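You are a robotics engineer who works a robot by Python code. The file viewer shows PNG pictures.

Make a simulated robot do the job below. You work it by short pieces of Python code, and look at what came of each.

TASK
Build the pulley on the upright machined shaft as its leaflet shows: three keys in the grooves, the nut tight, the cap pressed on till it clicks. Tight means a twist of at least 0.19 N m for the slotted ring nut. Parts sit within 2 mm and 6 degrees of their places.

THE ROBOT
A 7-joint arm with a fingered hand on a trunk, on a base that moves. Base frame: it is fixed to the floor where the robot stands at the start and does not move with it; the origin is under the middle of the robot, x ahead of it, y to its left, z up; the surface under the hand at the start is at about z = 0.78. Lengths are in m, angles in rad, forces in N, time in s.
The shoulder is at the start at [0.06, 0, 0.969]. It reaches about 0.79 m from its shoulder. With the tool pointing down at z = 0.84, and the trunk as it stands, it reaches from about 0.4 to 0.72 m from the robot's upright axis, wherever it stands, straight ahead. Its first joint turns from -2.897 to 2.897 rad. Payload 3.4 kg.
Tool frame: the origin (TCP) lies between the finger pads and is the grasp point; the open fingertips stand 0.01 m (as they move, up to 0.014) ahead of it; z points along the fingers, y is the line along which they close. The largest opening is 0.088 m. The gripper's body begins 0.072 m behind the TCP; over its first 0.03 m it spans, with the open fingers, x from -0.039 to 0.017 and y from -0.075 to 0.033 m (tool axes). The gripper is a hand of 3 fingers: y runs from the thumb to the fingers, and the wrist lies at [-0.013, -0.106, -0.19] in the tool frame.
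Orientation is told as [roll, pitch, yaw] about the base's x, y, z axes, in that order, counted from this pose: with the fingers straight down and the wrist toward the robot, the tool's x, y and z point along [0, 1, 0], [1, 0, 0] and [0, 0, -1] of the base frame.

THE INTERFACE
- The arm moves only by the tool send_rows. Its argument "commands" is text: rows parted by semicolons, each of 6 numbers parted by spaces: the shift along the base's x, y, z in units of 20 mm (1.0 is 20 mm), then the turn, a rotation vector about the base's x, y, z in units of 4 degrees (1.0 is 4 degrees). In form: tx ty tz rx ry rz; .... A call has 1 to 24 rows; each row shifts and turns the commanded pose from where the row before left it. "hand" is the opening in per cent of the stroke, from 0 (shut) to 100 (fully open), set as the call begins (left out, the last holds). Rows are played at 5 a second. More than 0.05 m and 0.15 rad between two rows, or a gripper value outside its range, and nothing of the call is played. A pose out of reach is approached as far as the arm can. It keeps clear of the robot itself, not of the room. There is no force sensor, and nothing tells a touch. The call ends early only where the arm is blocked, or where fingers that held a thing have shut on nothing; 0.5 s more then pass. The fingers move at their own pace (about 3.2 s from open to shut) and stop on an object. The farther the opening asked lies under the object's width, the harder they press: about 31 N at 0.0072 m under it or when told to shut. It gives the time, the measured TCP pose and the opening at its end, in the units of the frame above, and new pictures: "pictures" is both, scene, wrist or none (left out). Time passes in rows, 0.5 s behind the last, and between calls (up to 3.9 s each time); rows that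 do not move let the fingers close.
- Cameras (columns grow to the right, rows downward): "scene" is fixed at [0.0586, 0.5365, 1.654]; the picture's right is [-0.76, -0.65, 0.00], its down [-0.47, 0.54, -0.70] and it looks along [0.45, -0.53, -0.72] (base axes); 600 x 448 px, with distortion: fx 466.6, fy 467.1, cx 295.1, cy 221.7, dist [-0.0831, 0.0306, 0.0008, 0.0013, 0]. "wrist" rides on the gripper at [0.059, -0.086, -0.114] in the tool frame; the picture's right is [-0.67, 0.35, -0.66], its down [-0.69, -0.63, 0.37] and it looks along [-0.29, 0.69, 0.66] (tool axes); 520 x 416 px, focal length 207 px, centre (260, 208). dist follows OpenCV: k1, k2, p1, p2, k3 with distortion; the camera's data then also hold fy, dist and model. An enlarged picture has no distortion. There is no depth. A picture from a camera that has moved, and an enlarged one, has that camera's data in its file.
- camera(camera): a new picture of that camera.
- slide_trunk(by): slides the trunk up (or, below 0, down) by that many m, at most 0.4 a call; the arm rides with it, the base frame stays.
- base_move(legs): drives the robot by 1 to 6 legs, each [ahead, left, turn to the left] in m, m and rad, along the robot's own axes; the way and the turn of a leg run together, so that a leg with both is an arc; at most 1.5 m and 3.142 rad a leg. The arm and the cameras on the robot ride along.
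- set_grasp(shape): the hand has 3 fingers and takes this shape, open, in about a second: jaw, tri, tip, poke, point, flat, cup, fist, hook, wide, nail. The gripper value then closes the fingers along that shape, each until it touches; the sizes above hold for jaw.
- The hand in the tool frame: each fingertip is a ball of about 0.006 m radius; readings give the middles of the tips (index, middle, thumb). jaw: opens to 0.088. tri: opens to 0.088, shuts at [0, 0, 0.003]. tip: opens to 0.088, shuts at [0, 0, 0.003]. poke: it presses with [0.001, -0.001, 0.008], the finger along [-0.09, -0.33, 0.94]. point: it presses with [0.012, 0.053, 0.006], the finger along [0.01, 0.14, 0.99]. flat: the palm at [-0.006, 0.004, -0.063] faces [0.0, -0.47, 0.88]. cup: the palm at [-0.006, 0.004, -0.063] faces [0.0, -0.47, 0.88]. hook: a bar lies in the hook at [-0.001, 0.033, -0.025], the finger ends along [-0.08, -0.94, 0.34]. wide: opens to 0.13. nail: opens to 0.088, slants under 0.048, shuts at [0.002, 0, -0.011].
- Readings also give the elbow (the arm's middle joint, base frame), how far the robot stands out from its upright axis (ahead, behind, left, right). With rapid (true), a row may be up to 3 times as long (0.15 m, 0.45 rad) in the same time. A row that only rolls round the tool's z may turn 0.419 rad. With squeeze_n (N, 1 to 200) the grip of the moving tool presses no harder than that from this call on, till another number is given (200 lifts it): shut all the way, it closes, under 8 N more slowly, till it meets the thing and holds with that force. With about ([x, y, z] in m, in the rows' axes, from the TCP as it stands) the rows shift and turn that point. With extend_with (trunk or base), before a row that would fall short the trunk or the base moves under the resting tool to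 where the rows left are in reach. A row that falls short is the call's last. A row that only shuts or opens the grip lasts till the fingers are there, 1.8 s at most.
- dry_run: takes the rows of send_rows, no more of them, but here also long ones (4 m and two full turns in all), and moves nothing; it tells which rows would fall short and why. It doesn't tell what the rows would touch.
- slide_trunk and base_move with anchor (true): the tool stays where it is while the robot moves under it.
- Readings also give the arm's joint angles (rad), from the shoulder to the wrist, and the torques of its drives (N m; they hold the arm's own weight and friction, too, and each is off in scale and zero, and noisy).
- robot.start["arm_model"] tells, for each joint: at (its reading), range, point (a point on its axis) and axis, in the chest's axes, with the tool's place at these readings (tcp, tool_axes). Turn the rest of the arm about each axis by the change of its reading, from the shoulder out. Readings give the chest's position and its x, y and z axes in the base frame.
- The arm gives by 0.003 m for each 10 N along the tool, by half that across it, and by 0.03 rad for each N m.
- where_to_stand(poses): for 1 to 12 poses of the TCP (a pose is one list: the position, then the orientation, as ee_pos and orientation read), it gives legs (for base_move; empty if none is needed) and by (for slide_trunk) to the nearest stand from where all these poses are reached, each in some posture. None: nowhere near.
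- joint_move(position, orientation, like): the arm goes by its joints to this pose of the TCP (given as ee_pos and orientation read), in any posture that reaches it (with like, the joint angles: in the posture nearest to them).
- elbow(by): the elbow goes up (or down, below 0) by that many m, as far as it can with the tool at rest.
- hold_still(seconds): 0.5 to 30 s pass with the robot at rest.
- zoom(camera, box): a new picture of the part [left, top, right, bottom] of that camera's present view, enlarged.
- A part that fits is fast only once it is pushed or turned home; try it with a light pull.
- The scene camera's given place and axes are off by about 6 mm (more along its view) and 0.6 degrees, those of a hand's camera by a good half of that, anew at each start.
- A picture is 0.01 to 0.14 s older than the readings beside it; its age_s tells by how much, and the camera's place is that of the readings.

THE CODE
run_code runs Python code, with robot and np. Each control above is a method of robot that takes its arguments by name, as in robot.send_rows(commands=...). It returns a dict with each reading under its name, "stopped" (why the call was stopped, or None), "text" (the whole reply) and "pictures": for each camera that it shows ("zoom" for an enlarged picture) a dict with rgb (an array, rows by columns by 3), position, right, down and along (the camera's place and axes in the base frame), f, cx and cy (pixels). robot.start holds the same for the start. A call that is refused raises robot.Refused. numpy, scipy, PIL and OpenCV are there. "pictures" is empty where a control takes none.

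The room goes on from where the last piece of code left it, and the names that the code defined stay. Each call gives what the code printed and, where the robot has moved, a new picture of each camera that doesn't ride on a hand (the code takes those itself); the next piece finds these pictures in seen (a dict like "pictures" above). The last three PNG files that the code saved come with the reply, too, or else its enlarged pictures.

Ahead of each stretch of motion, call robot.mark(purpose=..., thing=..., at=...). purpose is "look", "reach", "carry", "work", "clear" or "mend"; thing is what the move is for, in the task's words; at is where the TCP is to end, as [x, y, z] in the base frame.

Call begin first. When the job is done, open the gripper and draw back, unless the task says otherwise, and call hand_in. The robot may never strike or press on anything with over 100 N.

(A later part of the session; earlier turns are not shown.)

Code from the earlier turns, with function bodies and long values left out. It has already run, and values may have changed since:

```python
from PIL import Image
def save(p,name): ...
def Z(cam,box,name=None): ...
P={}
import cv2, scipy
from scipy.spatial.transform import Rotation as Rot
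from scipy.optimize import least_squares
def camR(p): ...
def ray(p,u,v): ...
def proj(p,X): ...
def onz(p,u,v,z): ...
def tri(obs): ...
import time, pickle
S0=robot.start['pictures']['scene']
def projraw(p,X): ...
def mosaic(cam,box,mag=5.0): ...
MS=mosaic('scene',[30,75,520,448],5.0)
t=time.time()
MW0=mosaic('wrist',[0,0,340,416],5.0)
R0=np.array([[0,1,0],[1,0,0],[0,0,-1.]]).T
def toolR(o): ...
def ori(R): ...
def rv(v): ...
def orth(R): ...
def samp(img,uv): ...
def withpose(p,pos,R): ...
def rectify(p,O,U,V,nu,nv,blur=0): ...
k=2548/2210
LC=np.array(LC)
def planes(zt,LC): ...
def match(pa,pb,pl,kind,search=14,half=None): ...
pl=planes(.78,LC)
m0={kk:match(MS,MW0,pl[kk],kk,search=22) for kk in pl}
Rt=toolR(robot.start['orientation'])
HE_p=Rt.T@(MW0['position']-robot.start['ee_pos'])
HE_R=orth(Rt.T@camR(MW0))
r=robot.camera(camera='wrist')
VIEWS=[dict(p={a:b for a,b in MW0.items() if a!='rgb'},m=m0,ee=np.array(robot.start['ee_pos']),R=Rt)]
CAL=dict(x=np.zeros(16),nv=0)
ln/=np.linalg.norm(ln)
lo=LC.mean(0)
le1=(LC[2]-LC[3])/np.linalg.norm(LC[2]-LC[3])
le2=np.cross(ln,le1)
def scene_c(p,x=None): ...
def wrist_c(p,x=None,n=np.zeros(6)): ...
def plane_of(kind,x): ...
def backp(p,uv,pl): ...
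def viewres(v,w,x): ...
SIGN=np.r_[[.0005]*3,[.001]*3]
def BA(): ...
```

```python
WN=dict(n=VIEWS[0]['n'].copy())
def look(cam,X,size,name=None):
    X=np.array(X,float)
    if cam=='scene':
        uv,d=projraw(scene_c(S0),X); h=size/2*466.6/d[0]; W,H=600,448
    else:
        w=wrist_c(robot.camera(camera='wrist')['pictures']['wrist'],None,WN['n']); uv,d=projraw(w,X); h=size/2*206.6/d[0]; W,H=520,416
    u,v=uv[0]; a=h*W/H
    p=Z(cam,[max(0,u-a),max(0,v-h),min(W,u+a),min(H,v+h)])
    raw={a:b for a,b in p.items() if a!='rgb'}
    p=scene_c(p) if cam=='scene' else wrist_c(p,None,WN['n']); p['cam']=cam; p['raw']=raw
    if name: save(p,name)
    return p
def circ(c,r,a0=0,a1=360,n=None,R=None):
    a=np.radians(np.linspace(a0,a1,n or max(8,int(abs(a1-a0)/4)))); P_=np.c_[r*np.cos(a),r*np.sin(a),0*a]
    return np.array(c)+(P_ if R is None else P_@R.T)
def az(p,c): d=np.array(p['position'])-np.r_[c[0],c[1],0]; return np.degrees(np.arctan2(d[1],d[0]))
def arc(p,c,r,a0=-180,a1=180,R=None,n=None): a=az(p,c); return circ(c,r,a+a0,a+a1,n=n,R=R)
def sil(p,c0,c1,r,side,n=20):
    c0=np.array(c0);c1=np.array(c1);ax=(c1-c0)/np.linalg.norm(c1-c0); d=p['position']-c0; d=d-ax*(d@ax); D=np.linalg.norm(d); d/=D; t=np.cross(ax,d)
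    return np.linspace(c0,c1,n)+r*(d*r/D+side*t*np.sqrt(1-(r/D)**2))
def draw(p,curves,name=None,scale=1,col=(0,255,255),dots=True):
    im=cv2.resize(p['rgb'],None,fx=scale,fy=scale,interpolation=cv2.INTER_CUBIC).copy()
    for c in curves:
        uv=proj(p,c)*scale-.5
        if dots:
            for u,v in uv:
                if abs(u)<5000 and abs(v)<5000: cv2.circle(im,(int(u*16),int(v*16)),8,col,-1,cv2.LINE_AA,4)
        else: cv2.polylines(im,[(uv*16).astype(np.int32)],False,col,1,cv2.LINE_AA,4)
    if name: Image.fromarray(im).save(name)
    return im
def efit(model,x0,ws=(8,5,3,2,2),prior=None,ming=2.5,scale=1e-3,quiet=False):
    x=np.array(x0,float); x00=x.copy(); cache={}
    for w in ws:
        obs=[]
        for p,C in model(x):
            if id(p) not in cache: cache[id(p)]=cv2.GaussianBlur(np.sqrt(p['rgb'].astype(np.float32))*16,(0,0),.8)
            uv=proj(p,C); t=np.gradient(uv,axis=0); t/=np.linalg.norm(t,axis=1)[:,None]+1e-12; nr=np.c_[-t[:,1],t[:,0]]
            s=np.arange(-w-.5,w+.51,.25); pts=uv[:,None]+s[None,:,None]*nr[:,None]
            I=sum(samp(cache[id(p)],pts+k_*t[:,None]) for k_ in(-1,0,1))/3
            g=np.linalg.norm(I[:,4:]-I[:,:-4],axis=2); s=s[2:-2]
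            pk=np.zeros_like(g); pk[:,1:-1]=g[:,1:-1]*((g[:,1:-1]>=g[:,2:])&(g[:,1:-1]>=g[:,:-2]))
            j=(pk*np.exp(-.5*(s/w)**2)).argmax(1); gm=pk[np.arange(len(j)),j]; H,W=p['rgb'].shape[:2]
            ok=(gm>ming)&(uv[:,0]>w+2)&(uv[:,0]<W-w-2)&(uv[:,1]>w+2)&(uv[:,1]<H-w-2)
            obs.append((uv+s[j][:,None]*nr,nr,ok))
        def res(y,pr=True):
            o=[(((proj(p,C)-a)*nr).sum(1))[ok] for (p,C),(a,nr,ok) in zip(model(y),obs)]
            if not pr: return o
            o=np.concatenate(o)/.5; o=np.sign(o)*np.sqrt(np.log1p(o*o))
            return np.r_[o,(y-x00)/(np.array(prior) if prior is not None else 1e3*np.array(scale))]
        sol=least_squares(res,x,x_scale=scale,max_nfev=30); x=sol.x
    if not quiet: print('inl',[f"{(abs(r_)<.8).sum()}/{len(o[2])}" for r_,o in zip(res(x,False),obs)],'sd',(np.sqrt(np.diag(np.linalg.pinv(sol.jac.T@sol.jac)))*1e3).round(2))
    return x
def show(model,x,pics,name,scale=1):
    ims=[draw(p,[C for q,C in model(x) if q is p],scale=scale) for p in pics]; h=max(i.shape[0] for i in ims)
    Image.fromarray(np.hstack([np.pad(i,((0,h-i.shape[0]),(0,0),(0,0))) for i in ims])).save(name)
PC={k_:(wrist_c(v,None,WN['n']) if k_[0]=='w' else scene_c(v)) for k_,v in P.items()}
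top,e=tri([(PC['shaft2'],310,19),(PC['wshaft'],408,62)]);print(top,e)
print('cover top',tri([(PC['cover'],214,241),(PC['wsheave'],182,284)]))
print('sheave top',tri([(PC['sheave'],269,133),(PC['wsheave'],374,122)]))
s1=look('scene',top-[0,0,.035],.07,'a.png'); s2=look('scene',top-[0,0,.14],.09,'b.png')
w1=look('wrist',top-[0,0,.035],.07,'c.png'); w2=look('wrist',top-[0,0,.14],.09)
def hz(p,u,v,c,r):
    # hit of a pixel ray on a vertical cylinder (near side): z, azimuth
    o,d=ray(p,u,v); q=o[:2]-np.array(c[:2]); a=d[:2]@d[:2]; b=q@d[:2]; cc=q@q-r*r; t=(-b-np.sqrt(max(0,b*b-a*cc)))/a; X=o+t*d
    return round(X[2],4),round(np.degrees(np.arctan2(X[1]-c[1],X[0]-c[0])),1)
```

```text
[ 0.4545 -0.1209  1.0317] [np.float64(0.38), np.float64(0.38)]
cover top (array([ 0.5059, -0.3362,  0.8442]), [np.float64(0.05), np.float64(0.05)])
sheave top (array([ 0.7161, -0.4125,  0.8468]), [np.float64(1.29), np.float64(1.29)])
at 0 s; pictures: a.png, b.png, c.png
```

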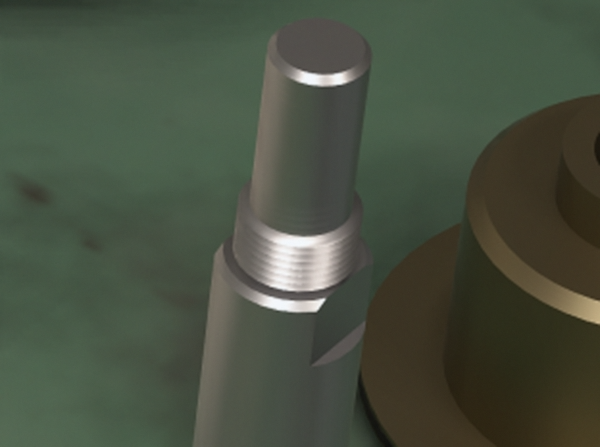

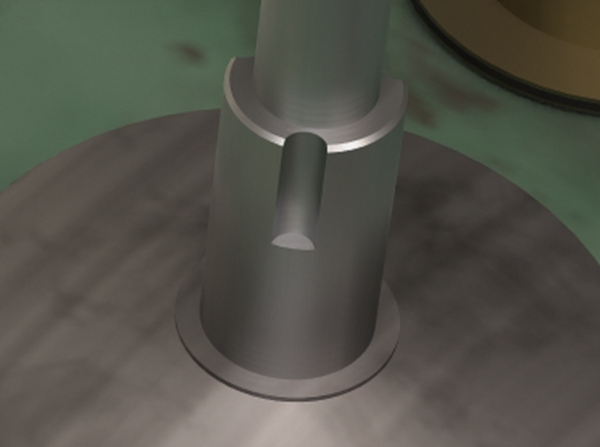

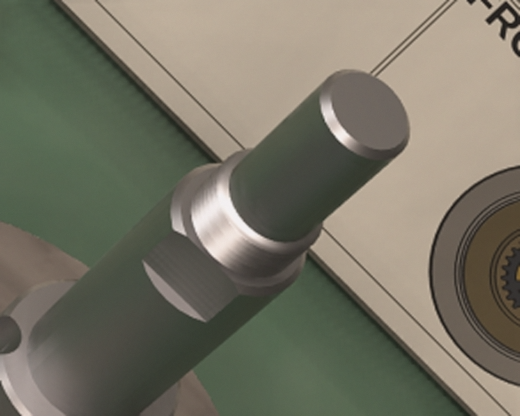

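```python
def mshaft(x):
    cx,cy,zt,rt,r1,r2,r3,zd,rd=x; o=[]
    for p in(s1,w1):
        o.append((p,arc(p,[cx,cy,zt],rt,-80,80)))
        o.append((p,arc(p,[cx,cy,zt-(r1-rt)],r1,-180,180)))
        for sd in(-1,1): o+=[(p,sil(p,[cx,cy,zt-.004],[cx,cy,zt-.022],r1,sd)),(p,sil(p,[cx,cy,zt-.066],[cx,cy,zt-.085],r2,sd))]
    for p in(s2,w2):
        for sd in(-1,1): o+=[(p,sil(p,[cx,cy,zt-.125],[cx,cy,zt-.16],r3,sd))]
    for p in(PC['shaft'],PC['wshaft']): o.append((p,arc(p,[cx,cy,zd],rd,90,270)))
    return o
x=efit(mshaft,[*top,.0068,.008,.0125,.018,.842,.075],ws=(12,8,5,3,2,2)); print(x); SH=x[:2].copy(); ZTOP=x[2]; xs=x
show(mshaft,x,[s1,PC['shaft']],'a.png')
for nm,p,u,v,r_ in [('pin bottom',s1,300,235,.008),('thr top',s1,298,246,.01),('thr bottom',s1,295,291,.01),('main top',s1,290,311,.0125),('flat bot',s1,311,366,.0125),('flat top',s1,318,313,.0125),('flatw1',w1,143,262,.0125),('flatw2',w1,207,322,.0125),
  ('main bot',s2,340,126,.0125),('big top',s2,345,149,.018),('gr bot l',s2,271,245,.018),('gr bot r',s2,315,250,.018),('gr top l',s2,283,150,.018),('gr top r',s2,327,153,.018),('big bot',s2,290,379,.018)]:
    print(nm,hz(p,u,v,SH,r_))
sv=look('scene',[.716,-.4125,.82],.13,'b.png'); sv2=look('scene',[.716,-.4125,.847],.06,'c.png')
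```

```text
Traceback (most recent call last):
  File "code12", line 12, in <module>
    x=efit(mshaft,[*top,.0068,.008,.0125,.018,.842,.075],ws=(12,8,5,3,2,2)); print(x); SH=x[:2].copy(); ZTOP=x[2]; xs=x
  File "code11", line 52, in efit
    sol=least_squares(res,x,x_scale=scale,max_nfev=30); x=sol.x
  File "code11", line 48, in res
    o=[(((proj(p,C)-a)*nr).sum(1))[ok] for (p,C),(a,nr,ok) in zip(model(y),obs)]
          ~~~~~~~~~^~
ValueError: operands could not be broadcast together with shapes (39,2) (40,2)
at 0 s; pictures: none, as the robot has not moved
```

```python
def circ(c,r,a0=0,a1=360,n=None,R=None):
    a=np.radians(np.linspace(a0,a1,n or max(8,int(abs(a1-a0)/4+.01)))); P_=np.c_[r*np.cos(a),r*np.sin(a),0*a]
    return np.array(c)+(P_ if R is None else P_@R.T)
x=efit(mshaft,[*top,.0068,.008,.0125,.018,.842,.075],ws=(12,8,5,3,2,2)); print(x); SH=x[:2].copy(); ZTOP=x[2]; xs=x
show(mshaft,x,[s1,PC['shaft']],'a.png')
for nm,p,u,v,r_ in [('pin bottom',s1,300,235,.008),('thr top',s1,298,246,.01),('thr bottom',s1,295,291,.01),('main top',s1,290,311,.0125),('flat bot',s1,311,366,.0125),('flat top',s1,318,313,.0125),('flatw1',w1,143,262,.0125),('flatw2',w1,207,322,.0125),
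  ('main bot',s2,340,126,.0125),('big top',s2,345,149,.018),('gr bot l',s2,271,245,.018),('gr bot r',s2,315,250,.018),('gr top l',s2,283,150,.018),('gr top r',s2,327,153,.018),('big bot',s2,290,379,.018)]:
    print(nm,*hz(p,u,v,SH,r_))
sv=look('scene',[.716,-.4125,.82],.13,'b.png'); sv2=look('scene',[.716,-.4125,.847],.06,'c.png')
```

```text
inl ['22/40', '63/90', '20/20', '11/20', '19/20', '19/20', '33/40', '69/90', '20/20', '20/20', '20/20', '7/20', '19/20', '10/20', '20/20', '20/20', '33/45', '37/45'] sd [0.01 0.01 0.02 0.01 0.01 0.01 0.01 0.18 0.11]
[ 0.4549 -0.1213  1.0321  0.0068  0.008   0.0125  0.0181  0.8532  0.073 ]
pin bottom 1.0009 124.4
thr top 1.0003 123.2
thr bottom 0.991 125.5
main top 0.989 122.9
flat bot 0.9772 143.4
flat top 0.9884 143.5
flatw1 0.9769 145.0
flatw2 0.9769 -144.5
main bot 0.9303 147.6
big top 0.9295 144.3
gr bot l 0.9015 105.3
gr bot r 0.9019 133.4
gr top l 0.928 105.7
gr top r 0.9288 133.1
big bot 0.8644 127.9
at 0 s; pictures: a.png, b.png, c.png
```

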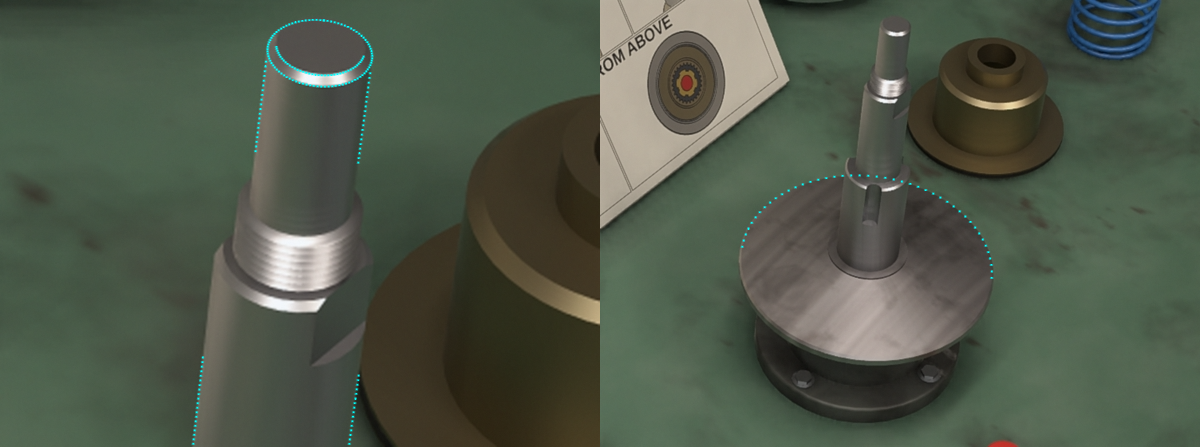

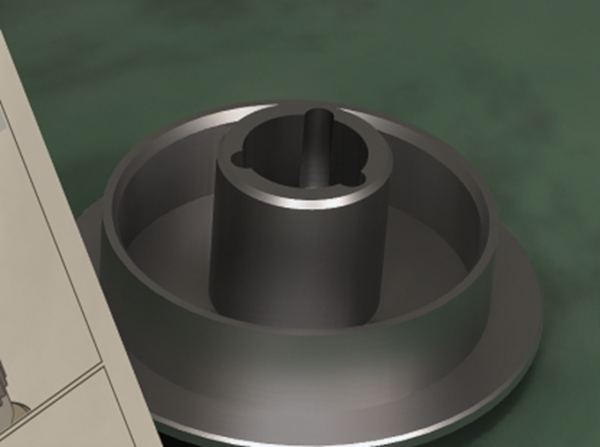

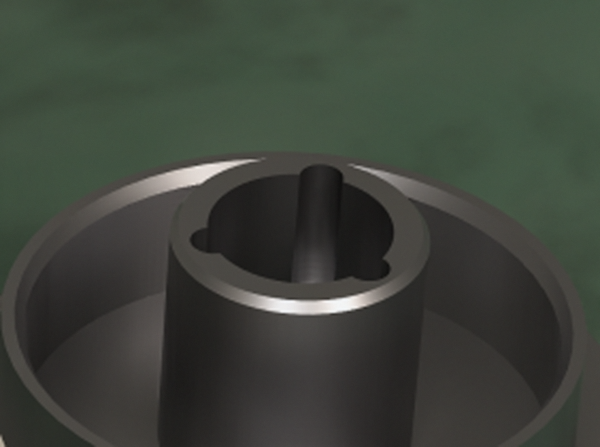

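```python
ZT=.78+CAL['x'][12]
c=onz(sv2,300,229,ZT+.066); print(c)
def msheave(x):
    cx,cy,rb,rt,rh,zr,rr,rri,zf,rf,ph=x; z=ZT+.066; o=[]; p=sv2
    for k_ in range(3):
        a=np.degrees(ph)+120*k_; o.append((p,circ([cx,cy,z],rb,a+18,a+102))); o.append((p,circ([cx+.018*np.cos(np.radians(a)),cy+.018*np.sin(np.radians(a)),z],.0044,a-70,a+70,n=14)))
    o.append((p,arc(p,[cx,cy,z],rt,-80,80))); o.append((p,arc(p,[cx,cy,z-(rh-rt)],rh,-80,80)))
    p=PC['sheave']
    o.append((p,arc(p,[cx,cy,zr],rr,-180,180)));o.append((p,arc(p,[cx,cy,zr],rri,-80,80)))
    o.append((p,arc(p,[cx,cy,zf],rf,-40,110)))
    return o
g=onz(sv2,322,172,ZT+.066)-c
x=efit(msheave,[c[0],c[1],.0185,.025,.0265,ZT+.048,.06,.058,ZT+.013,.073,np.arctan2(g[1],g[0])],ws=(10,6,4,3,2,2)); print(x,np.degrees(x[-1]),x[5]-ZT,x[8]-ZT); xsv=x
show(msheave,x,[sv2,PC['sheave']],'a.png')
# cover
cv=look('scene',[.506,-.336,.81],.11,'b.png')
kk=look('scene',[.508,.11,.80],.06,'c.png')
```

```text
[ 0.7148 -0.4108  0.8473]
inl ['21/21', '13/14', '21/21', '14/14', '21/21', '13/14', '26/40', '33/40', '48/90', '21/40', '29/37'] sd [0.02 0.02 0.02 0.04 0.03 0.04 0.05 0.08 0.09 0.08 2.78]
[ 0.7148 -0.4111  0.0182  0.0239  0.0258  0.8263  0.0566  0.0566  0.7956  0.0737 -1.1486] -65.81246349289408 0.04498487887102176 0.014239329346456442
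at 0 s; pictures: a.png, b.png, c.png
```

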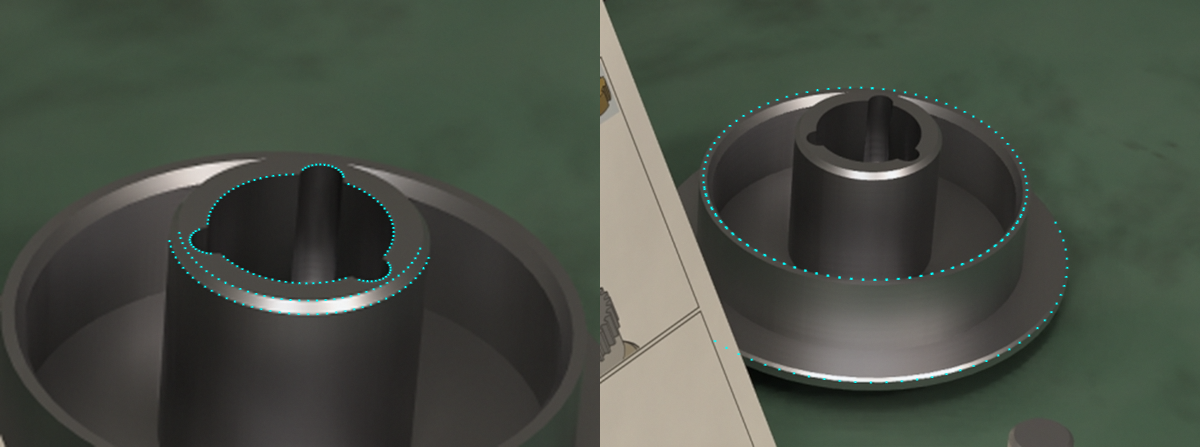

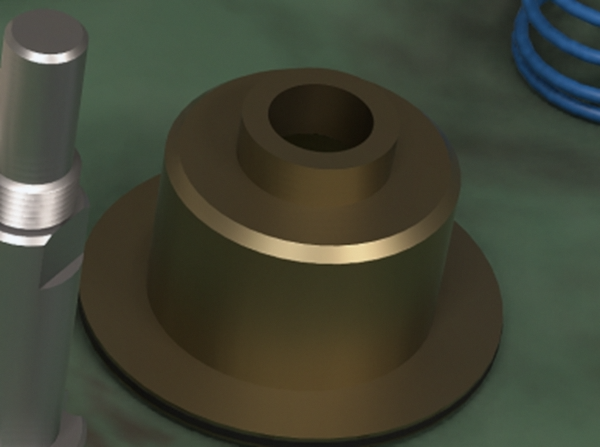

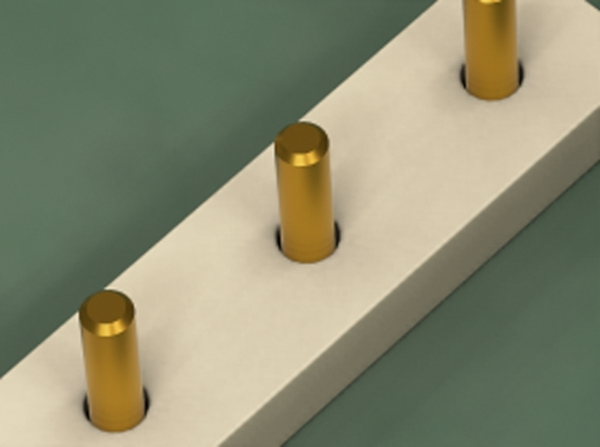

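```python
MSc=scene_c(MS); MWc=wrist_c(MW0,None,WN['n'])
def mcover(x):
    cx,cy,z,rb,rc,z2,r2,zf,rf=x; o=[]
    for p in(cv,PC['wsheave']):
        o+=[(p,arc(p,[cx,cy,z],rb)),(p,arc(p,[cx,cy,z],rc,-80,80)),(p,arc(p,[cx,cy,z2],r2,-80,80)),(p,arc(p,[cx,cy,zf],rf,-70,110))]
    return o
x=efit(mcover,[.5059,-.3362,.8442,.0128,.0195,.829,.037,.784,.054],ws=(10,6,4,3,2,2)); print('cover',x,x[[2,5,7]]-ZT); xcv=x
print('collar bottom',hz(cv,315,204,x,x[4])[0]-ZT)
for i,(a,b) in enumerate([((196,260),(415,571)),((300,168),(498,646)),((400,81),(575,717))]):
    print('key',tri([(PC['keys'],*a),(MWc,*b)]))
print('block',tri([(PC['keys'],190,389),(MWc,333,581)]),tri([(PC['keys'],490,122),(MWc,570,793)]),tri([(PC['keys'],409,62),(MWc,629,764)]))
print('gear',tri([(PC['gear'],239,335),(MWc,520,242)]))
cp=look('scene',onz(MSc,1583*k,915*k,.79),.05,'a.png')
sp=look('scene',onz(MSc,1706*k,412*k,.81),.10,'b.png')
nt=look('scene',onz(MSc,588*k,790*k,.79),.06,'c.png')
```

```text
inl ['90/90', '39/40', '38/40', '28/45', '90/90', '40/40', '37/40', '45/45'] sd [0.04 0.06 0.06 0.02 0.03 0.1  0.06 0.1  0.05]
cover [ 0.5056 -0.3364  0.8443  0.0127  0.0191  0.8291  0.036   0.7838  0.0534] [0.063  0.0477 0.0025]
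collar bottom 0.051851327237134925
key (array([0.508 , 0.1488, 0.8191]), [np.float64(0.05), np.float64(0.05)])
key (array([0.5079, 0.1085, 0.8192]), [np.float64(0.07), np.float64(0.07)])
key (array([0.5072, 0.0686, 0.8193]), [np.float64(0.19), np.float64(0.19)])
block (array([0.4926, 0.1687, 0.7953]), [np.float64(0.28), np.float64(0.28)]) (array([0.4905, 0.0496, 0.7958]), [np.float64(0.42), np.float64(0.42)]) (array([0.5231, 0.0483, 0.7951]), [np.float64(0.05), np.float64(0.05)])
gear (array([0.7207, 0.303 , 0.7959]), [np.float64(0.13), np.float64(0.13)])
at 0 s; pictures: a.png, b.png, c.png
```

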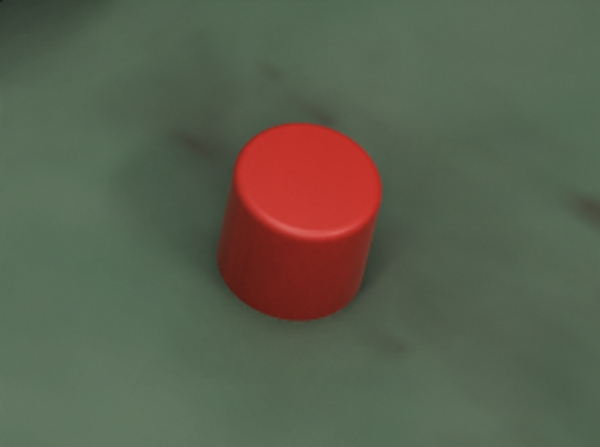

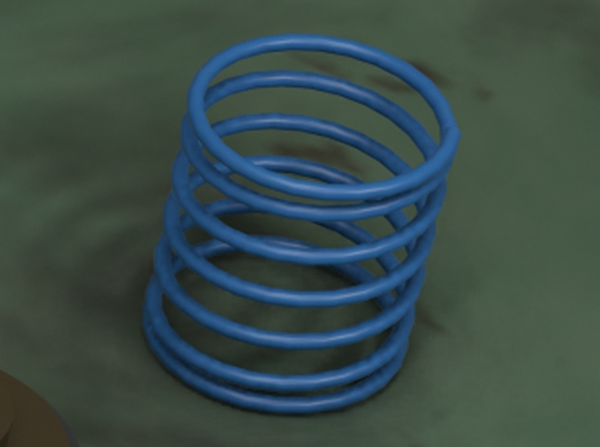

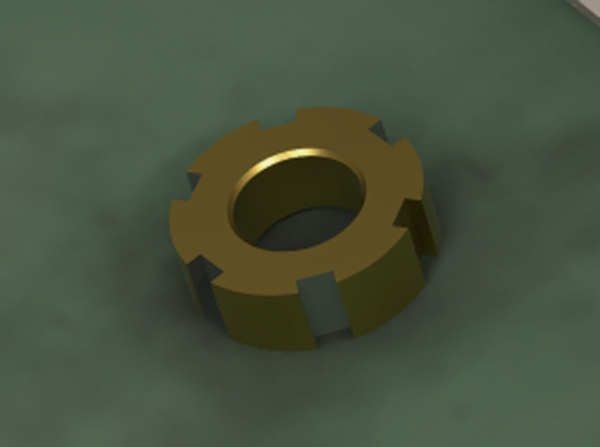

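```python
def cfit(p,pts,z):
    X=np.array([onz(p,u,v,z) for u,v in pts]); A=np.c_[2*X[:,:2],np.ones(len(X))]; s=np.linalg.lstsq(A,(X[:,:2]**2).sum(1),rcond=None)[0]
    return np.r_[s[:2],z,np.sqrt(s[2]+s[0]**2+s[1]**2)]
def axz(p,u,v,c):
    o,d=ray(p,u,v); t=((np.array(c[:2])-o[:2])@d[:2])/(d[:2]@d[:2]); return (o+t*d)[2]
c=cfit(cp,[(218,256),(240,299),(300,320),(345,306),(361,283)],ZT); print('cap',c,axz(cp,308,178,c)-ZT); CAP=c
c=cfit(sp,[(151,330),(190,378),(300,405),(370,392),(400,360)],ZT+.002); print('spring',c,axz(sp,323,115,c)-ZT+.002); SPR=c
print(cfit(sp,[(196,98),(290,42),(450,135),(350,191),(240,160)],ZT+.064))
c=cfit(nt,[(228,332),(270,349),(315,349),(353,337),(395,314),(424,284),(439,252),(192,295)],ZT); print('nut',c,axz(nt,297,200,c)-ZT)
for h in(.012,.014,.016): print(cfit(nt,[(213,285),(298,292),(335,281),(408,226),(422,199),(404,137),(380,119),(297,109),(261,120),(188,172),(172,199),(188,264)],ZT+h))
print('nut bore',cfit(nt,[(228,215),(300,149),(365,185),(290,251),(345,226)],ZT+.014))
b=PC['bearing']
for h in(.015,):
    c=cfit(b,[(179,245),(325,113),(429,208),(285,342),(220,160),(385,298)],ZT+h); print('bearing',c,cfit(b,[(238,236),(312,166),(368,218),(295,285)],ZT+h), hz(b,300,373,c,c[3])[0]-ZT)
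gr=look('scene',[.7207,.303,.79],.06,'a.png')
pl=planes(ZT,LC)
LC2=np.array([tri([(MSc,a[0]*k,a[1]*k),(MWc,*b)])[0] for a,b in [((595,382),(1038,92)),((1181,55),(1556,772)),((1354,498),(1187,1081)),((866,884),(651,549))]]); print(LC2, onz(MSc,647*k,709*k,ZT))
for a in [(30,998),(1388,128),(2159,476),(1138,1658)]: print('table',onz(MSc,a[0]*k,a[1]*k,ZT))
print('legs',onz(MSc,1785*k,1110*k,0),onz(MSc,490*k,1595*k,0))
h1=look('scene',[.25,-.17,1.25],.22,'b.png')
Z('scene',[340,200,600,448],'c.png')
```

```text
cap [ 0.3316 -0.0931  0.7813  0.0111] 0.021003029277543828
spring [ 0.4935 -0.4786  0.7833  0.0293] 0.06417110992385733
[ 0.4925 -0.4765  0.8453  0.0273]
nut [0.8016 0.1989 0.7813 0.0199] 0.013673468636673403
[0.8031 0.1983 0.7933 0.0199]
[0.8013 0.1991 0.7953 0.0199]
[0.7996 0.1999 0.7973 0.0198]
nut bore [0.8015 0.1991 0.7953 0.0108]
bearing [0.5114 0.3445 0.7963 0.0258] [0.5116 0.3446 0.7963 0.0135] 0.0004513272371349242
[[ 0.7891  0.1371  1.0467]
 [ 0.7822 -0.2837  1.0469]
 [ 0.6319 -0.2813  0.7876]
 [ 0.6384  0.1398  0.7851]] [0.8338 0.1348 0.7813]
table [0.911  0.4731 0.7813]
table [ 0.8956 -0.6644  0.7813]
table [ 0.2482 -0.6556  0.7813]
table [0.2619 0.3353 0.7813]
legs [ 0.3127 -0.6013  0.    ] [0.8606 0.4573 0.    ]
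at 0 s; pictures: a.png, b.png, c.png
```

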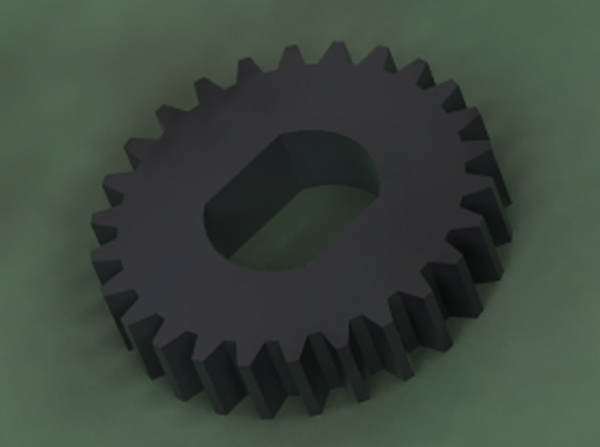

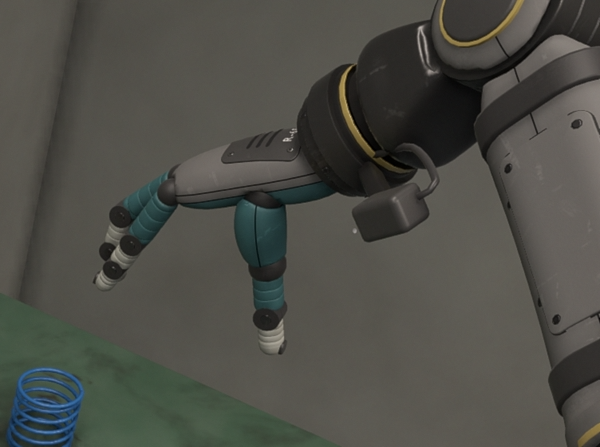

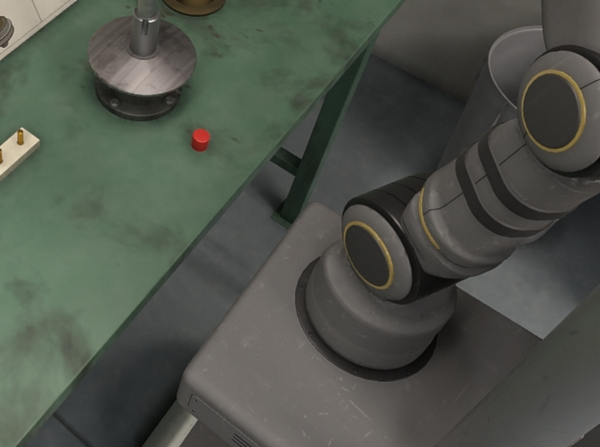

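```python
AM=robot.start['arm_model']; QA=np.array(AM['at']); QR=np.array(AM['range']); AP=np.array(AM['point']); AX=np.array(AM['axis']); AX/=np.linalg.norm(AX,axis=1)[:,None]
def fk(q,full=False):
    R=np.eye(3);t=np.zeros(3);pts=[];axs=[]
    for i in range(7):
        pts.append(R@AP[i]+t);axs.append(R@AX[i]); Ri=rv(AX[i]*(q[i]-QA[i])); t=t+R@(AP[i]-Ri@AP[i]); R=R@Ri
    p=R@np.array(AM['tcp'])+t; Rr=R@orth(np.array(AM['tool_axes']).T)
    return (p,Rr,np.array(pts),np.array(axs)) if full else (p,Rr)
def jac(q):
    p,R,pts,axs=fk(q,True); return np.vstack([np.cross(axs,p-pts).T,axs.T])
def ik(p,R,chest,q0,it=80):
    q=np.array(q0,float); p=np.array(p)-chest; mid=QR.mean(1); hw=(QR[:,1]-QR[:,0])/2
    for i in range(it):
        pp,Rr,pts,axs=fk(q,True); J=np.vstack([np.cross(axs,pp-pts).T,.3*axs.T]); e=np.r_[p-pp,.3*Rot.from_matrix(R@Rr.T).as_rotvec()]
        Jp=J.T@np.linalg.inv(J@J.T+1e-4*np.eye(6)); dq=Jp@e
        if i<it-15: dq+=(np.eye(7)-Jp@J)@(-.25*((q-mid)/hw)**5)
        dq*=min(1,.3/abs(dq).max()); q=np.clip(q+dq,QR[:,0],QR[:,1])
    return q,np.linalg.norm(e),np.minimum(q-QR[:,0],QR[:,1]-q).min(),pts[3]+chest
def HR(d,th,roll=0):
    # approach azimuth d (deg), lean th from vertical about the pinch axis
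    return rv([0,0,np.radians(d-90)])@R0@rv([0,np.radians(th),0])@rv([np.radians(roll),0,0])
print(HR(0,45))
print('max wrist reach',max((np.linalg.norm(fk(np.r_[QA[:3],a,QA[4:]],True)[2][5]-AP[1]),a) for a in np.linspace(.035,1,30)))
for z in(.78,.80,.816): print('platform',onz(MSc,1865*k,1068*k,z),onz(MSc,1540*k,1500*k,z), onz(MSc,2020*k,1345*k,z))
print('bin',[onz(scene_c(S0),548,232,z) for z in(.25,.35)],onz(scene_c(S0),530,290,0.))
rng=np.random.default_rng(0)
def best(p,R,chest,n=10):
    o=[]
    for i in range(n):
        s=ik(p,R,chest,QA if i==0 else QA+rng.normal(0,.9,7))
        if s[1]<1e-3: o.append(s)
    return o
for by in(-.2,-.12):
  ch=np.array([0.03,by,.969+.08]); print('chest',ch)
  for nm,p,d,th in [('sheave pick',[.715,-.411,.835],15,40),('sheave hi',[*SH,1.10],80,40),('sheave lo',[*SH,.918],80,40),('key pick',[.508,.149,.813],90,40),('k240',[*SH,.95],60,40),('k0',[*SH,.95],180,40),('k120',[*SH,.95],-60,40),('k0-',[*SH,.95],0,-45),('k120-',[*SH,.95],120,-45)]:
    s=ik(p,HR(d,th),ch,QA); print(nm,s[0].round(2),round(s[1],4),round(s[2],2),s[3].round(2))
```

```text
[[ 0.7071  0.      0.7071]
 [ 0.     -1.      0.    ]
 [ 0.7071  0.     -0.7071]]
max wrist reach (np.float64(0.5751743783625607), np.float64(0.2346551724137931))
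platform [ 0.1742 -0.1141  0.78  ] [0.1749 0.1741 0.78  ] [ 0.0502 -0.0274  0.78  ]
platform [ 0.1716 -0.0992  0.8   ] [0.1722 0.1823 0.8   ] [ 0.0503 -0.0145  0.8   ]
platform [ 0.1694 -0.0874  0.816 ] [0.1701 0.1889 0.816 ] [ 0.0505 -0.0042  0.816 ]
bin [array([ 0.1294, -1.1415,  0.25  ]), array([ 0.1243, -1.0222,  0.35  ])] [ 0.0736 -1.043   0.    ]
chest [ 0.03  -0.2    1.049]
sheave pick [ 0.32  1.01  0.05  1.3   1.31 -0.27 -0.19] 0.0 1.05 [ 0.32 -0.28  1.16]
sheave hi [ 0.21 -0.39  0.06  2.28  0.94  0.69 -0.31] 0.0 0.29 [ 0.03 -0.18  1.3 ]
sheave lo [-0.12  0.08 -0.26  2.54  2.01  0.59 -1.57] 0.0 0.02 [ 0.14 -0.2   1.31]
key pick [-0.06  0.91  0.62  1.89  0.28 -0.46  0.19] 0.0 0.68 [ 0.31 -0.17  1.19]
k240 [-1.08 -0.32 -0.97  2.57  0.47 -0.28  0.25] 0.0551 0.0 [ 0.09 -0.27  1.3 ]
k0 [ 0.42  0.87  0.58  1.29  0.29  1.64 -1.28] 0.0 0.36 [ 0.3  -0.27  1.2 ]
k120 [ 1.75 -1.28  1.73  1.52  0.39  1.68  2.78] 0.0 0.19 [0.17 0.04 1.12]
k0- [ 2.25 -1.2   2.    1.09  0.26  2.    1.13] 0.0 0.0 [ 0.27 -0.03  1.13]
k120- [ 1.01 -0.73  1.46  2.49  0.2   0.03 -0.3 ] 0.0 0.08 [ 0.03 -0.04  1.25]
chest [ 0.03  -0.12   1.049]
sheave pick [ 0.65  1.16  0.38  1.08  1.43 -0.3  -0.7 ] 0.0 0.9 [ 0.3  -0.26  1.12]
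sheave hi [ 0.25 -0.3  -0.17  2.2   0.93  0.86 -0.51] 0.0 0.36 [ 0.05 -0.12  1.31]
sheave lo [ 0.11  0.15 -0.33  2.45  1.68  0.76 -1.47] 0.0 0.12 [ 0.16 -0.14  1.3 ]
key pick [-1.06  0.87 -0.68  2.06  2.56  0.77 -1.41] 0.0 0.31 [0.22 0.06 1.2 ]
k240 [ 0.01 -0.15 -0.27  2.57  2.05  0.38 -1.47] 0.0329 0.0 [ 0.09 -0.13  1.31]
k0 [ 0.57  0.92  0.6   1.22  0.18  1.77 -1.36] 0.0 0.24 [ 0.29 -0.22  1.19]
k120 [ 1.79 -1.24  1.7   1.72  0.34  1.48  2.67] 0.0 0.23 [0.18 0.11 1.13]
k0- [-0.54  0.86 -0.53  1.26 -0.25  1.83  1.34] 0.0 0.17 [ 0.29 -0.02  1.2 ]
k120- [ 1.   -0.46  1.2   2.57  0.31 -0.17 -0.76] 0.0284 0.0 [ 0.06 -0.01  1.29]
at 0 s; pictures: none, as the robot has not moved
```

```python
CMD=dict(p=np.array(robot.start['ee_pos']),R=HR(90,0))
def rowstr(poses,p0=None,Rr=None):
    p0=CMD['p'] if p0 is None else p0; Rr=CMD['R'] if Rr is None else Rr; o=[]
    for p,R in poses:
        o.append(' '.join(f'{v:.4f}' for v in np.r_[(np.array(p)-p0)/.02,np.degrees(Rot.from_matrix(R@Rr.T).as_rotvec())/4])); p0=np.array(p);Rr=R
    return '; '.join(o)
def dry(poses,off=(0,0,0)):
    r=robot.dry_run(commands=rowstr([(np.array(p)-off,R) for p,R in poses])); print(r['text'][:600]); return r
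def S(z,r=0,a=0): return np.array([SH[0]+r*np.cos(np.radians(a)),SH[1]+r*np.sin(np.radians(a)),z])
for off in [(0,-.2,0),(0,-.25,0)]:
    print(off)
    r=dry([([.67,-.42,.92],HR(15,42)),([.715,-.411,.835],HR(15,42)),([.715,-.411,.93],HR(15,42)),([.55,-.38,1.1],HR(50,42)),(S(1.11),HR(80,42)),(S(.918),HR(80,42)),(S(1.0,.08,260),HR(80,42)),(S(1.1,.03,180),HR(60,42)),([.508,.07,1.0],HR(20,42)),([.508,.07,.813],HR(20,42)),([.508,.07,1.0],HR(20,42)),(S(1.09),HR(60,42)),(S(.935,.018,240),HR(60,42))],off)
    r=dry([([.508,.11,1.0],HR(20,42)),([.508,.11,.813],HR(20,42)),([.508,.11,1.0],HR(40,42)),(S(1.09),HR(120,42)),(S(1.09,.03,0),HR(180,42)),(S(.935,.018,0),HR(180,42))],off)
    r=dry([([.508,.11,1.0],HR(20,42)),([.508,.149,.813],HR(-10,42)),([.508,.11,1.0],HR(-30,42)),(S(1.0,.03,120),HR(-60,42)),(S(.935,.018,120),HR(-60,42))],off)
print(r.keys())
```

```text
(0, -0.2, 0)
every row is in reach
fingertips at the last pose, as now bent (base frame): [[0.492, 0.043, 0.937], [0.488, 0.034, 0.927], [0.404, 0.088, 0.934]]
would fall short: row 5, 6 (row 5: joint 6 at its end (1 is at the shoulder); short by 0.011 m and 0.349 rad; another posture of the arm reaches the last pose; with extend_with the robot looks for a place from which the rows are in reach)
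fingertips at the last pose, as now bent (base frame): [[0.469, 0.127, 0.937], [0.479, 0.128, 0.927], [0.473, 0.028, 0.934]]
would fall short: row 2, 3, 4 (row 2: the arm is stretched; short by 0.01 m and 0.035 rad; another posture of the arm reaches the last pose; with extend_with the robot looks for a place from which the rows are in reach)
fingertips at the last pose, as now bent (base frame): [[0.407, 0.065, 0.937], [0.401, 0.073, 0.927], [0.491, 0.118, 0.934]]
(0, -0.25, 0)
every row is in reach
fingertips at the last pose, as now bent (base frame): [[0.492, 0.093, 0.937], [0.488, 0.084, 0.927], [0.404, 0.138, 0.934]]
would fall short: row 5, 6 (row 5: joint 6 at its end (1 is at the shoulder); short by 0.009 m and 0.314 rad; another posture of the arm reaches the last pose; with extend_with the robot looks for a place from which the rows are in reach)
fingertips at the last pose, as now bent (base frame): [[0.469, 0.177, 0.937], [0.479, 0.178, 0.927], [0.473, 0.078, 0.934]]
would fall short: row 2, 3, 4, 5 (row 2: the arm is stretched; short by 0.08 m and 0.227 rad; another posture of the arm reaches the last pose; with extend_with the robot looks for a place from which the rows are in reach)
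fingertips at the last pose, as now bent (base frame): [[0.407, 0.115, 0.937], [0.401, 0.123, 0.927], [0.491, 0.168, 0.934]]
dict_keys(['stopped', 'text', 'would fall short', 'fingertips at the last pose, as now bent (base frame)', 'pictures'])
at 0 s; pictures: scene
```

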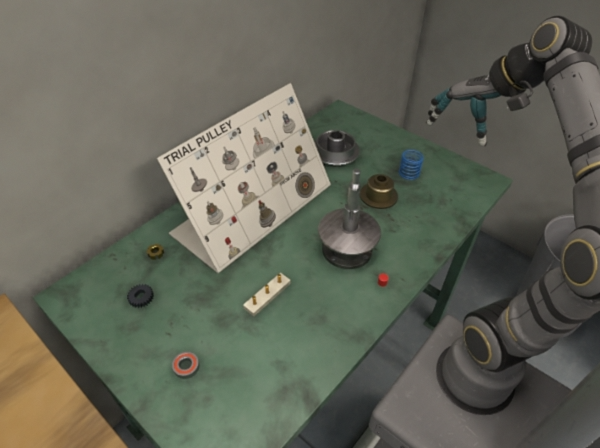

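```python
def dry(poses,off=(0,0,0)):
    r=robot.dry_run(commands=rowstr([(np.array(p)-off,R) for p,R in poses])); print(r['text'].split('\n')[0][:170]); return r
for off in [(0,-.2,.12),(0,-.15,.12),(0.,-.05,.12)]:
    print(off)
    r=dry([([.67,-.42,.92],HR(15,42)),([.715,-.411,.835],HR(15,42)),([.715,-.411,.93],HR(15,42)),([.55,-.38,1.1],HR(50,42)),(S(1.11),HR(80,42)),(S(.918),HR(80,42)),(S(1.0,.08,260),HR(80,42)),(S(1.1,.03,180),HR(60,42)),([.508,.07,1.0],HR(60,42)),([.508,.07,.813],HR(60,42)),([.508,.07,1.0],HR(60,42)),(S(1.09),HR(60,42)),(S(.935,.018,240),HR(60,42))],off)
    r=dry([([.508,.11,1.0],HR(60,38)),([.508,.11,.813],HR(60,38)),([.508,.11,1.0],HR(60,38)),(S(1.09),HR(120,38)),(S(1.06,.03,0),HR(180,25)),(S(.96,.018,0),HR(180,38)),(S(.935,.018,0),HR(180,38))],off)
    r=dry([([.508,.11,1.0],HR(40,38)),([.508,.149,.813],HR(40,38)),([.508,.11,.9],HR(10,38)),(S(1.0,.03,120),HR(-60,38)),(S(.935,.018,120),HR(-60,38))],off)
```

```text
(0, -0.2, 0.12)
would fall short: row 13 (row 13: joint 4 at its end (1 is at the shoulder); short by 0.057 m and 0.0 rad; the last pose is in reach with the trunk moved by 0.05 m; with 
every row is in reach
every row is in reach
(0, -0.15, 0.12)
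every row is in reach
every row is in reach
every row is in reach
(0.0, -0.05, 0.12)
would fall short: row 2, 3, 10 (row 2: the arm is stretched; short by 0.03 m and 0.0 rad; another posture of the arm reaches the last pose; with extend_with the robot loo
would fall short: row 6 (row 6: joint 6 at its end (1 is at the shoulder); short by 0.043 m and 0.105 rad; another posture of the arm reaches the last pose; with extend_w
every row is in reach
at 0 s; pictures: scene
```

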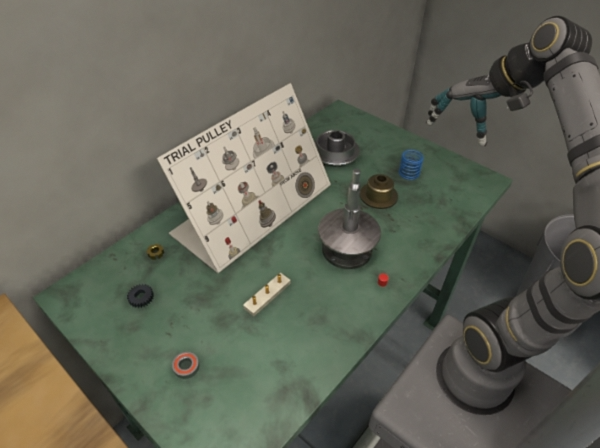

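```python
ST={}
def upd(r,pr=True):
    ST.update(r)
    if pr: print('t',r['time'],'stop',r['stopped'],'ee',r['ee_pos'],'d_mm',((np.array(r['ee_pos'])-CMD['p'])*1e3).round(1),'d_mrad',(Rot.from_matrix(toolR(r['orientation'])@CMD['R'].T).as_rotvec()*1e3).round(1),'w',r['grip_width'],'\n q',r['joint angles'],'tau',r['joint torques'],'\n tips',r['fingertips'],'chest',r['chest position'])
def calview(add=True,mag=3.5,ba=True):
    M=mosaic('wrist',[0,0,400,416],mag); w=wrist_c(M); s=scene_c(MS); x=CAL['x']
    L=backp(s,np.array([(595,382),(1181,55),(1354,498),(866,884)])*k,plane_of('leaf',x)); pl=planes(.78+x[12],L)
    m={kk:match(s,w,pl[kk],kk,search=10) for kk in pl}
    v=dict(p={a:b for a,b in M.items() if a!='rgb'},m=m,ee=np.array(ST['ee_pos']),R=toolR(ST['orientation']),cmd=dict(CMD))
    if add:
        VIEWS.append(v); BA()
    else:
        sol=least_squares(lambda n:np.r_[n/SIGN,viewres(v,wrist_c(v['p'],x,n),x)],np.zeros(6),x_scale=1e-3); v['n']=sol.x; print('n',(sol.x*1e3).round(2),{a:len(b) for a,b in m.items()})
    WN['n']=v['n'].copy(); return M
robot.mark(purpose='reach',thing='upper pulley half (sheave)',at=[.715,-.411,.836])
r=robot.base_move(legs=[[0,-.16,0]]); upd(r); print(r['robot x, y, heading'])
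CMD.update(p=np.array(r['ee_pos']),R=toolR(r['orientation']))
M=calview()
print(toolR(r['orientation']).T@(M['position']-r['ee_pos']))
```

```text
t 1.7 stop None ee [0.2909, -0.3337, 1.1801] d_mm [   0.2 -162.1   -0.4] d_mrad [-1. -2.  2.] w 0.0877 
 q [0.469, -0.367, -0.319, 1.539, 0.333, 1.48, -0.745] tau [-0.09, -1.41, 0.4, -6.12, 0.28, -0.3, 0.03] 
 tips [[0.0059, 0.0488, 0.0025], [-0.0092, 0.0499, 0.0032], [0.0003, -0.0499, 0.001]] chest [-0.0006, -0.1613, 0.97]
[0.0021, -0.1652, 0.0]
x [ 0.84 -2.8  -0.75 -3.33  0.03  1.61 -0.5  -0.35 -0.42 -9.4   5.53 -5.07  2.06 -5.9   8.98  3.79] 
sd [2.78 3.13 2.52 0.38 0.64 2.69 2.24 2.28 2.24 1.94 1.3  1.86 3.03 3.33 2.35 0.72]
0 [-0.45  0.06 -0.39 -0.41  0.71 -0.83] rms 0.27 {'table': 130, 'leaf': 117}
1 [ 0.44 -0.03  0.39 -0.23 -0.46  0.53] rms 0.25 {'table': 63, 'leaf': 101}
[ 0.0598 -0.0862 -0.1122]
at 2 s; pictures: scene, 112_zoom.png, 113_zoom.png, 114_zoom.png
```

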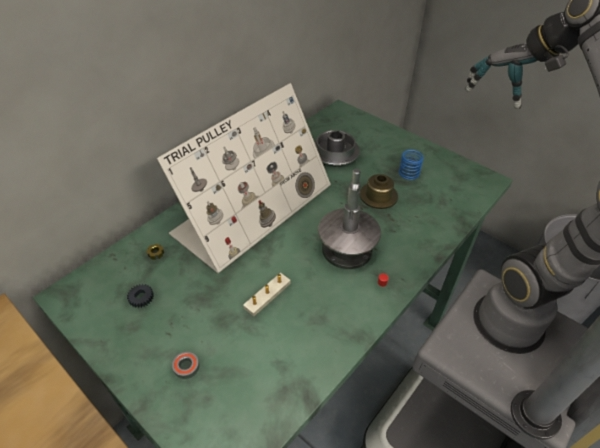

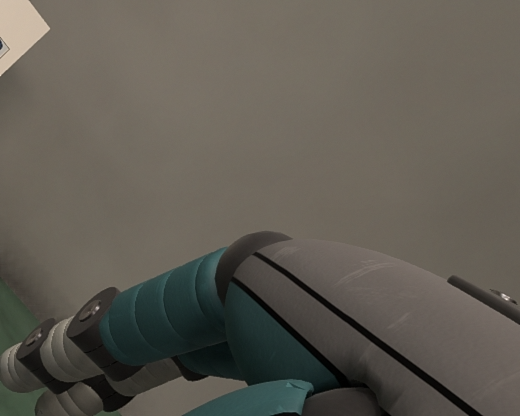

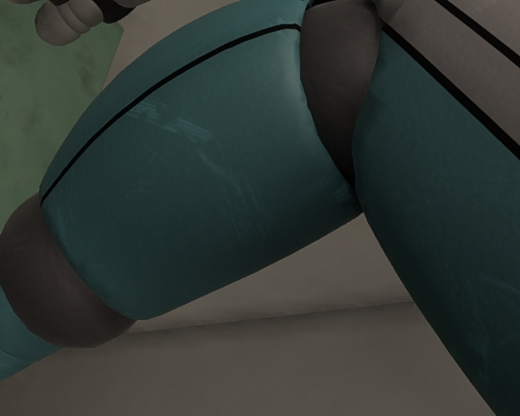

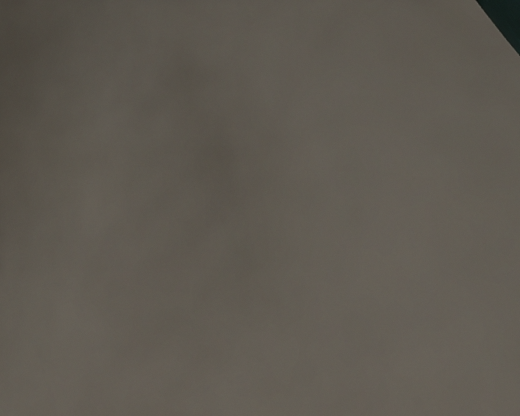

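```python
def plan(wps,v=.04,w=.12,sm=3):
    ps=[CMD['p']]+[np.array(a[0],float) for a in wps]; Rs=[CMD['R']]+[a[1] for a in wps]
    vs=[a[2] if len(a)>2 else v for a in wps]
    T=np.r_[0,np.cumsum([max(1e-3,np.linalg.norm(ps[i+1]-ps[i])/vs[i],Rot.from_matrix(Rs[i+1]@Rs[i].T).magnitude()/w) for i in range(len(wps))])]
    n=int(np.ceil(T[-1]-1e-6)); T*=n/T[-1]; sm=min(sm,n)
    Q=Rot.from_matrix(Rs).as_quat()
    for i in range(1,len(Q)):
        if Q[i]@Q[i-1]<0: Q[i]*=-1
    from scipy.spatial.transform import Slerp
    sl=Slerp(T,Rot.from_quat(Q)); out=[]
    for i in range(1,n+sm):
        tt=np.clip(i-np.arange(sm),0,T[-1])
        out.append((np.array([np.interp(tt,T,np.array(ps)[:,j]).mean() for j in range(3)]),sl(tt).mean().as_matrix()))
    return out
def play(poses,hand=None,sq=None,pr=True):
    for i in range(0,len(poses),24):
        ch=poses[i:i+24]; kw={}
        if hand is not None and i==0: kw['hand']=hand
        if sq is not None and i==0: kw['squeeze_n']=sq
        r=robot.send_rows(commands=rowstr(ch),**kw); CMD.update(p=np.array(ch[-1][0]),R=ch[-1][1]); upd(r,pr and (i+24>=len(poses) or bool(r['stopped'])))
        extra=[l for l in r['text'].split('\n') if l.split(':')[0] not in robot.start]
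        if extra: print(extra)
        if r['stopped']: raise RuntimeError('stopped: '+str(r['stopped']))
    return r
def go(wps,hand=None,sq=None,check=True,pr=True,**kw):
    ps=plan(wps,**kw)
    if check:
        st=int(np.ceil(len(ps)/24)); t=robot.dry_run(commands=rowstr(ps[::-1][::st][::-1]))['text']
        if not t.startswith('every row'): raise RuntimeError(t)
    if pr: print(len(ps),'rows')
    return play(ps,hand,sq,pr)
def grip(h,sq=None,n=1): return play([(CMD['p'],CMD['R'])]*n,h,sq)
def wpic(name='w.png'):
    p=robot.camera(camera='wrist')['pictures']['wrist']; save(p,name); return p
UP=np.array([0,0,1.])
go([([.60,-.415,1.0],HR(30,32)),([.712,-.412,.885],HR(15,40))],hand=82)
M=calview(); wpic()
print(toolR(ST['orientation']).T@(M['position']-ST['ee_pos']))
a=look('wrist',[.715,-.411,.84],.13,'a.png'); b=look('scene',[.715,-.411,.86],.2,'b.png')
```

```text
16 rows
t 5.5 stop None ee [0.713, -0.4084, 0.8859] d_mm [1.  3.6 0.9] d_mrad [-2.2  0.6  4. ] w 0.0718 
 q [0.082, 0.976, -0.524, 1.014, 0.319, 0.344, 1.103] tau [-0.07, -9.87, -2.24, -6.71, 0.01, -0.63, 0.05] 
 tips [[0.0052, 0.0423, 0.0028], [-0.0083, 0.0414, 0.0027], [0.0004, -0.0426, 0.0024]] chest [0.0006, -0.1615, 0.9682]
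["joints allow a turn about the tool's z of: [0.524, -1.745]"]
x [ 0.84 -2.8  -0.75 -3.33  0.03  1.61 -0.5  -0.35 -0.42 -9.4   5.53 -5.07  2.06 -5.9   8.98  3.79] 
sd [2.78 3.13 2.52 0.38 0.64 2.69 2.24 2.28 2.24 1.94 1.3  1.86 3.03 3.33 2.35 0.72]
0 [-0.45  0.06 -0.39 -0.41  0.71 -0.83] rms 0.27 {'table': 130, 'leaf': 117}
1 [ 0.44 -0.03  0.39 -0.23 -0.46  0.53] rms 0.25 {'table': 63, 'leaf': 101}
numpy/_core/_methods.py:222: RuntimeWarning: Degrees of freedom <= 0 for slice
  ret = _var(a, axis=axis, dtype=dtype, out=out, ddof=ddof,
numpy/_core/_methods.py:180: RuntimeWarning: invalid value encountered in divide
  arrmean = um.true_divide(arrmean, div, out=arrmean,
numpy/_core/_methods.py:214: RuntimeWarning: invalid value encountered in scalar divide
  ret = ret.dtype.type(ret / rcount)
2 [0. 0. 0. 0. 0. 0.] rms nan {'table': 0, 'leaf': 0}
[ 0.0588 -0.0842 -0.1121]
at 5 s; pictures: scene, w.png, a.png, b.png
```

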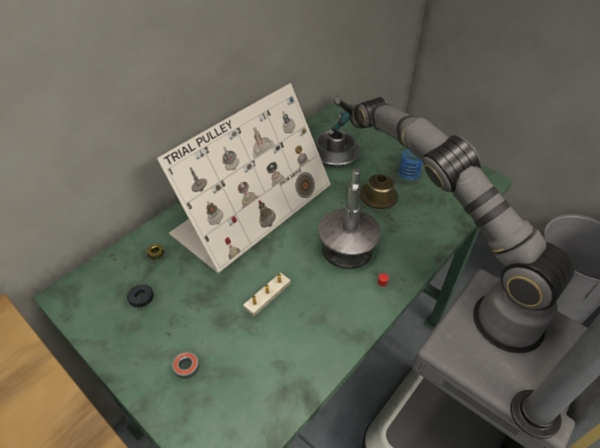

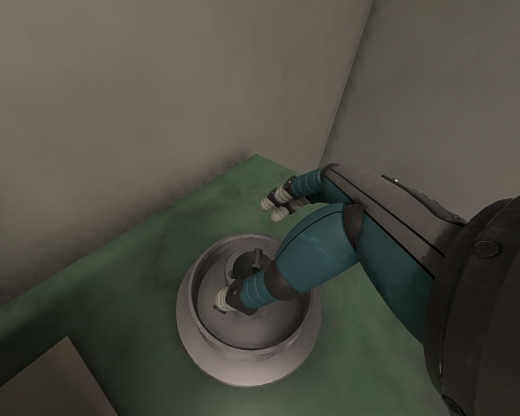

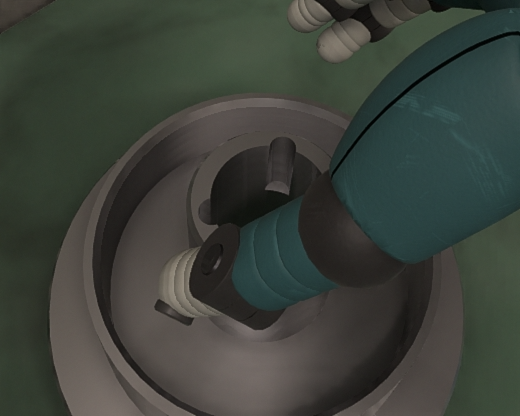

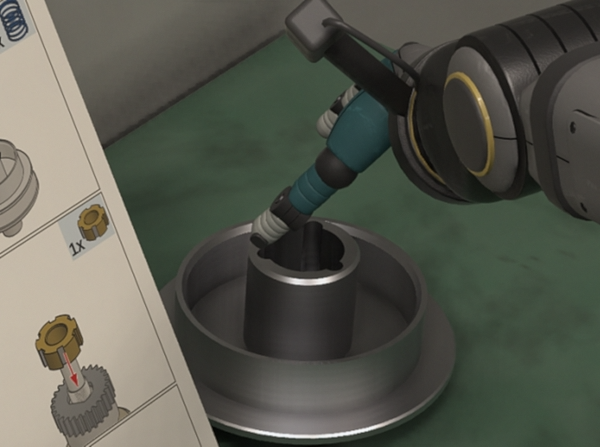

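```python
ZT=.78+CAL['x'][12]
sv2=scene_c(sv2); PC['sheave']=scene_c(P['sheave'])
c=onz(sv2,300,229,ZT+.066); x0=xsv.copy(); x0[:2]=c[:2]-[0,.0003]; x0[5]=ZT+.045; x0[8]=ZT+.0142
xsv=efit(msheave,x0,ws=(4,3,2,2),quiet=True); print(xsv)
wa=look('wrist',[.715,-.411,.825],.17)
def bright(p,g=1.8):
    q=dict(p); q['rgb']=(p['rgb'].astype(float)*g).clip(0,255).astype(np.uint8); return q
wa=bright(wa); wb=bright(look('wrist',[.715,-.411,.846],.06))
def msv_w(x):
    cx,cy,z,rb,rt,ph,rr,rri,zr,rf,zf=x; o=[]; p=wb
    A=az(p,x)
    for k_ in range(3):
        a=np.degrees(ph)+120*k_; o.append((p,circ([cx,cy,z],rb,a+18,a+102))); o.append((p,circ([cx+.018*np.cos(np.radians(a)),cy+.018*np.sin(np.radians(a)),z],.0044,a-70,a+70,n=14)))
    p=wa
    o.append((p,arc(p,[cx,cy,z+zr],rr)));o.append((p,arc(p,[cx,cy,z+zr],rri,-80,80))); o.append((p,arc(p,[cx,cy,z+zf],rf,-90,90)))
    return o
x0=np.r_[xsv[:2],ZT+.066,.0183,.024,xsv[-1],.058,.0566,-.021,.075,-.053]
show(msv_w,x0,[wa,wb],'a.png')
```

```text
[ 0.7118 -0.4122  0.0182  0.0239  0.0257  0.8271  0.0565  0.0564  0.7964  0.0736 -1.1466]
at 5 s; pictures: a.png
```

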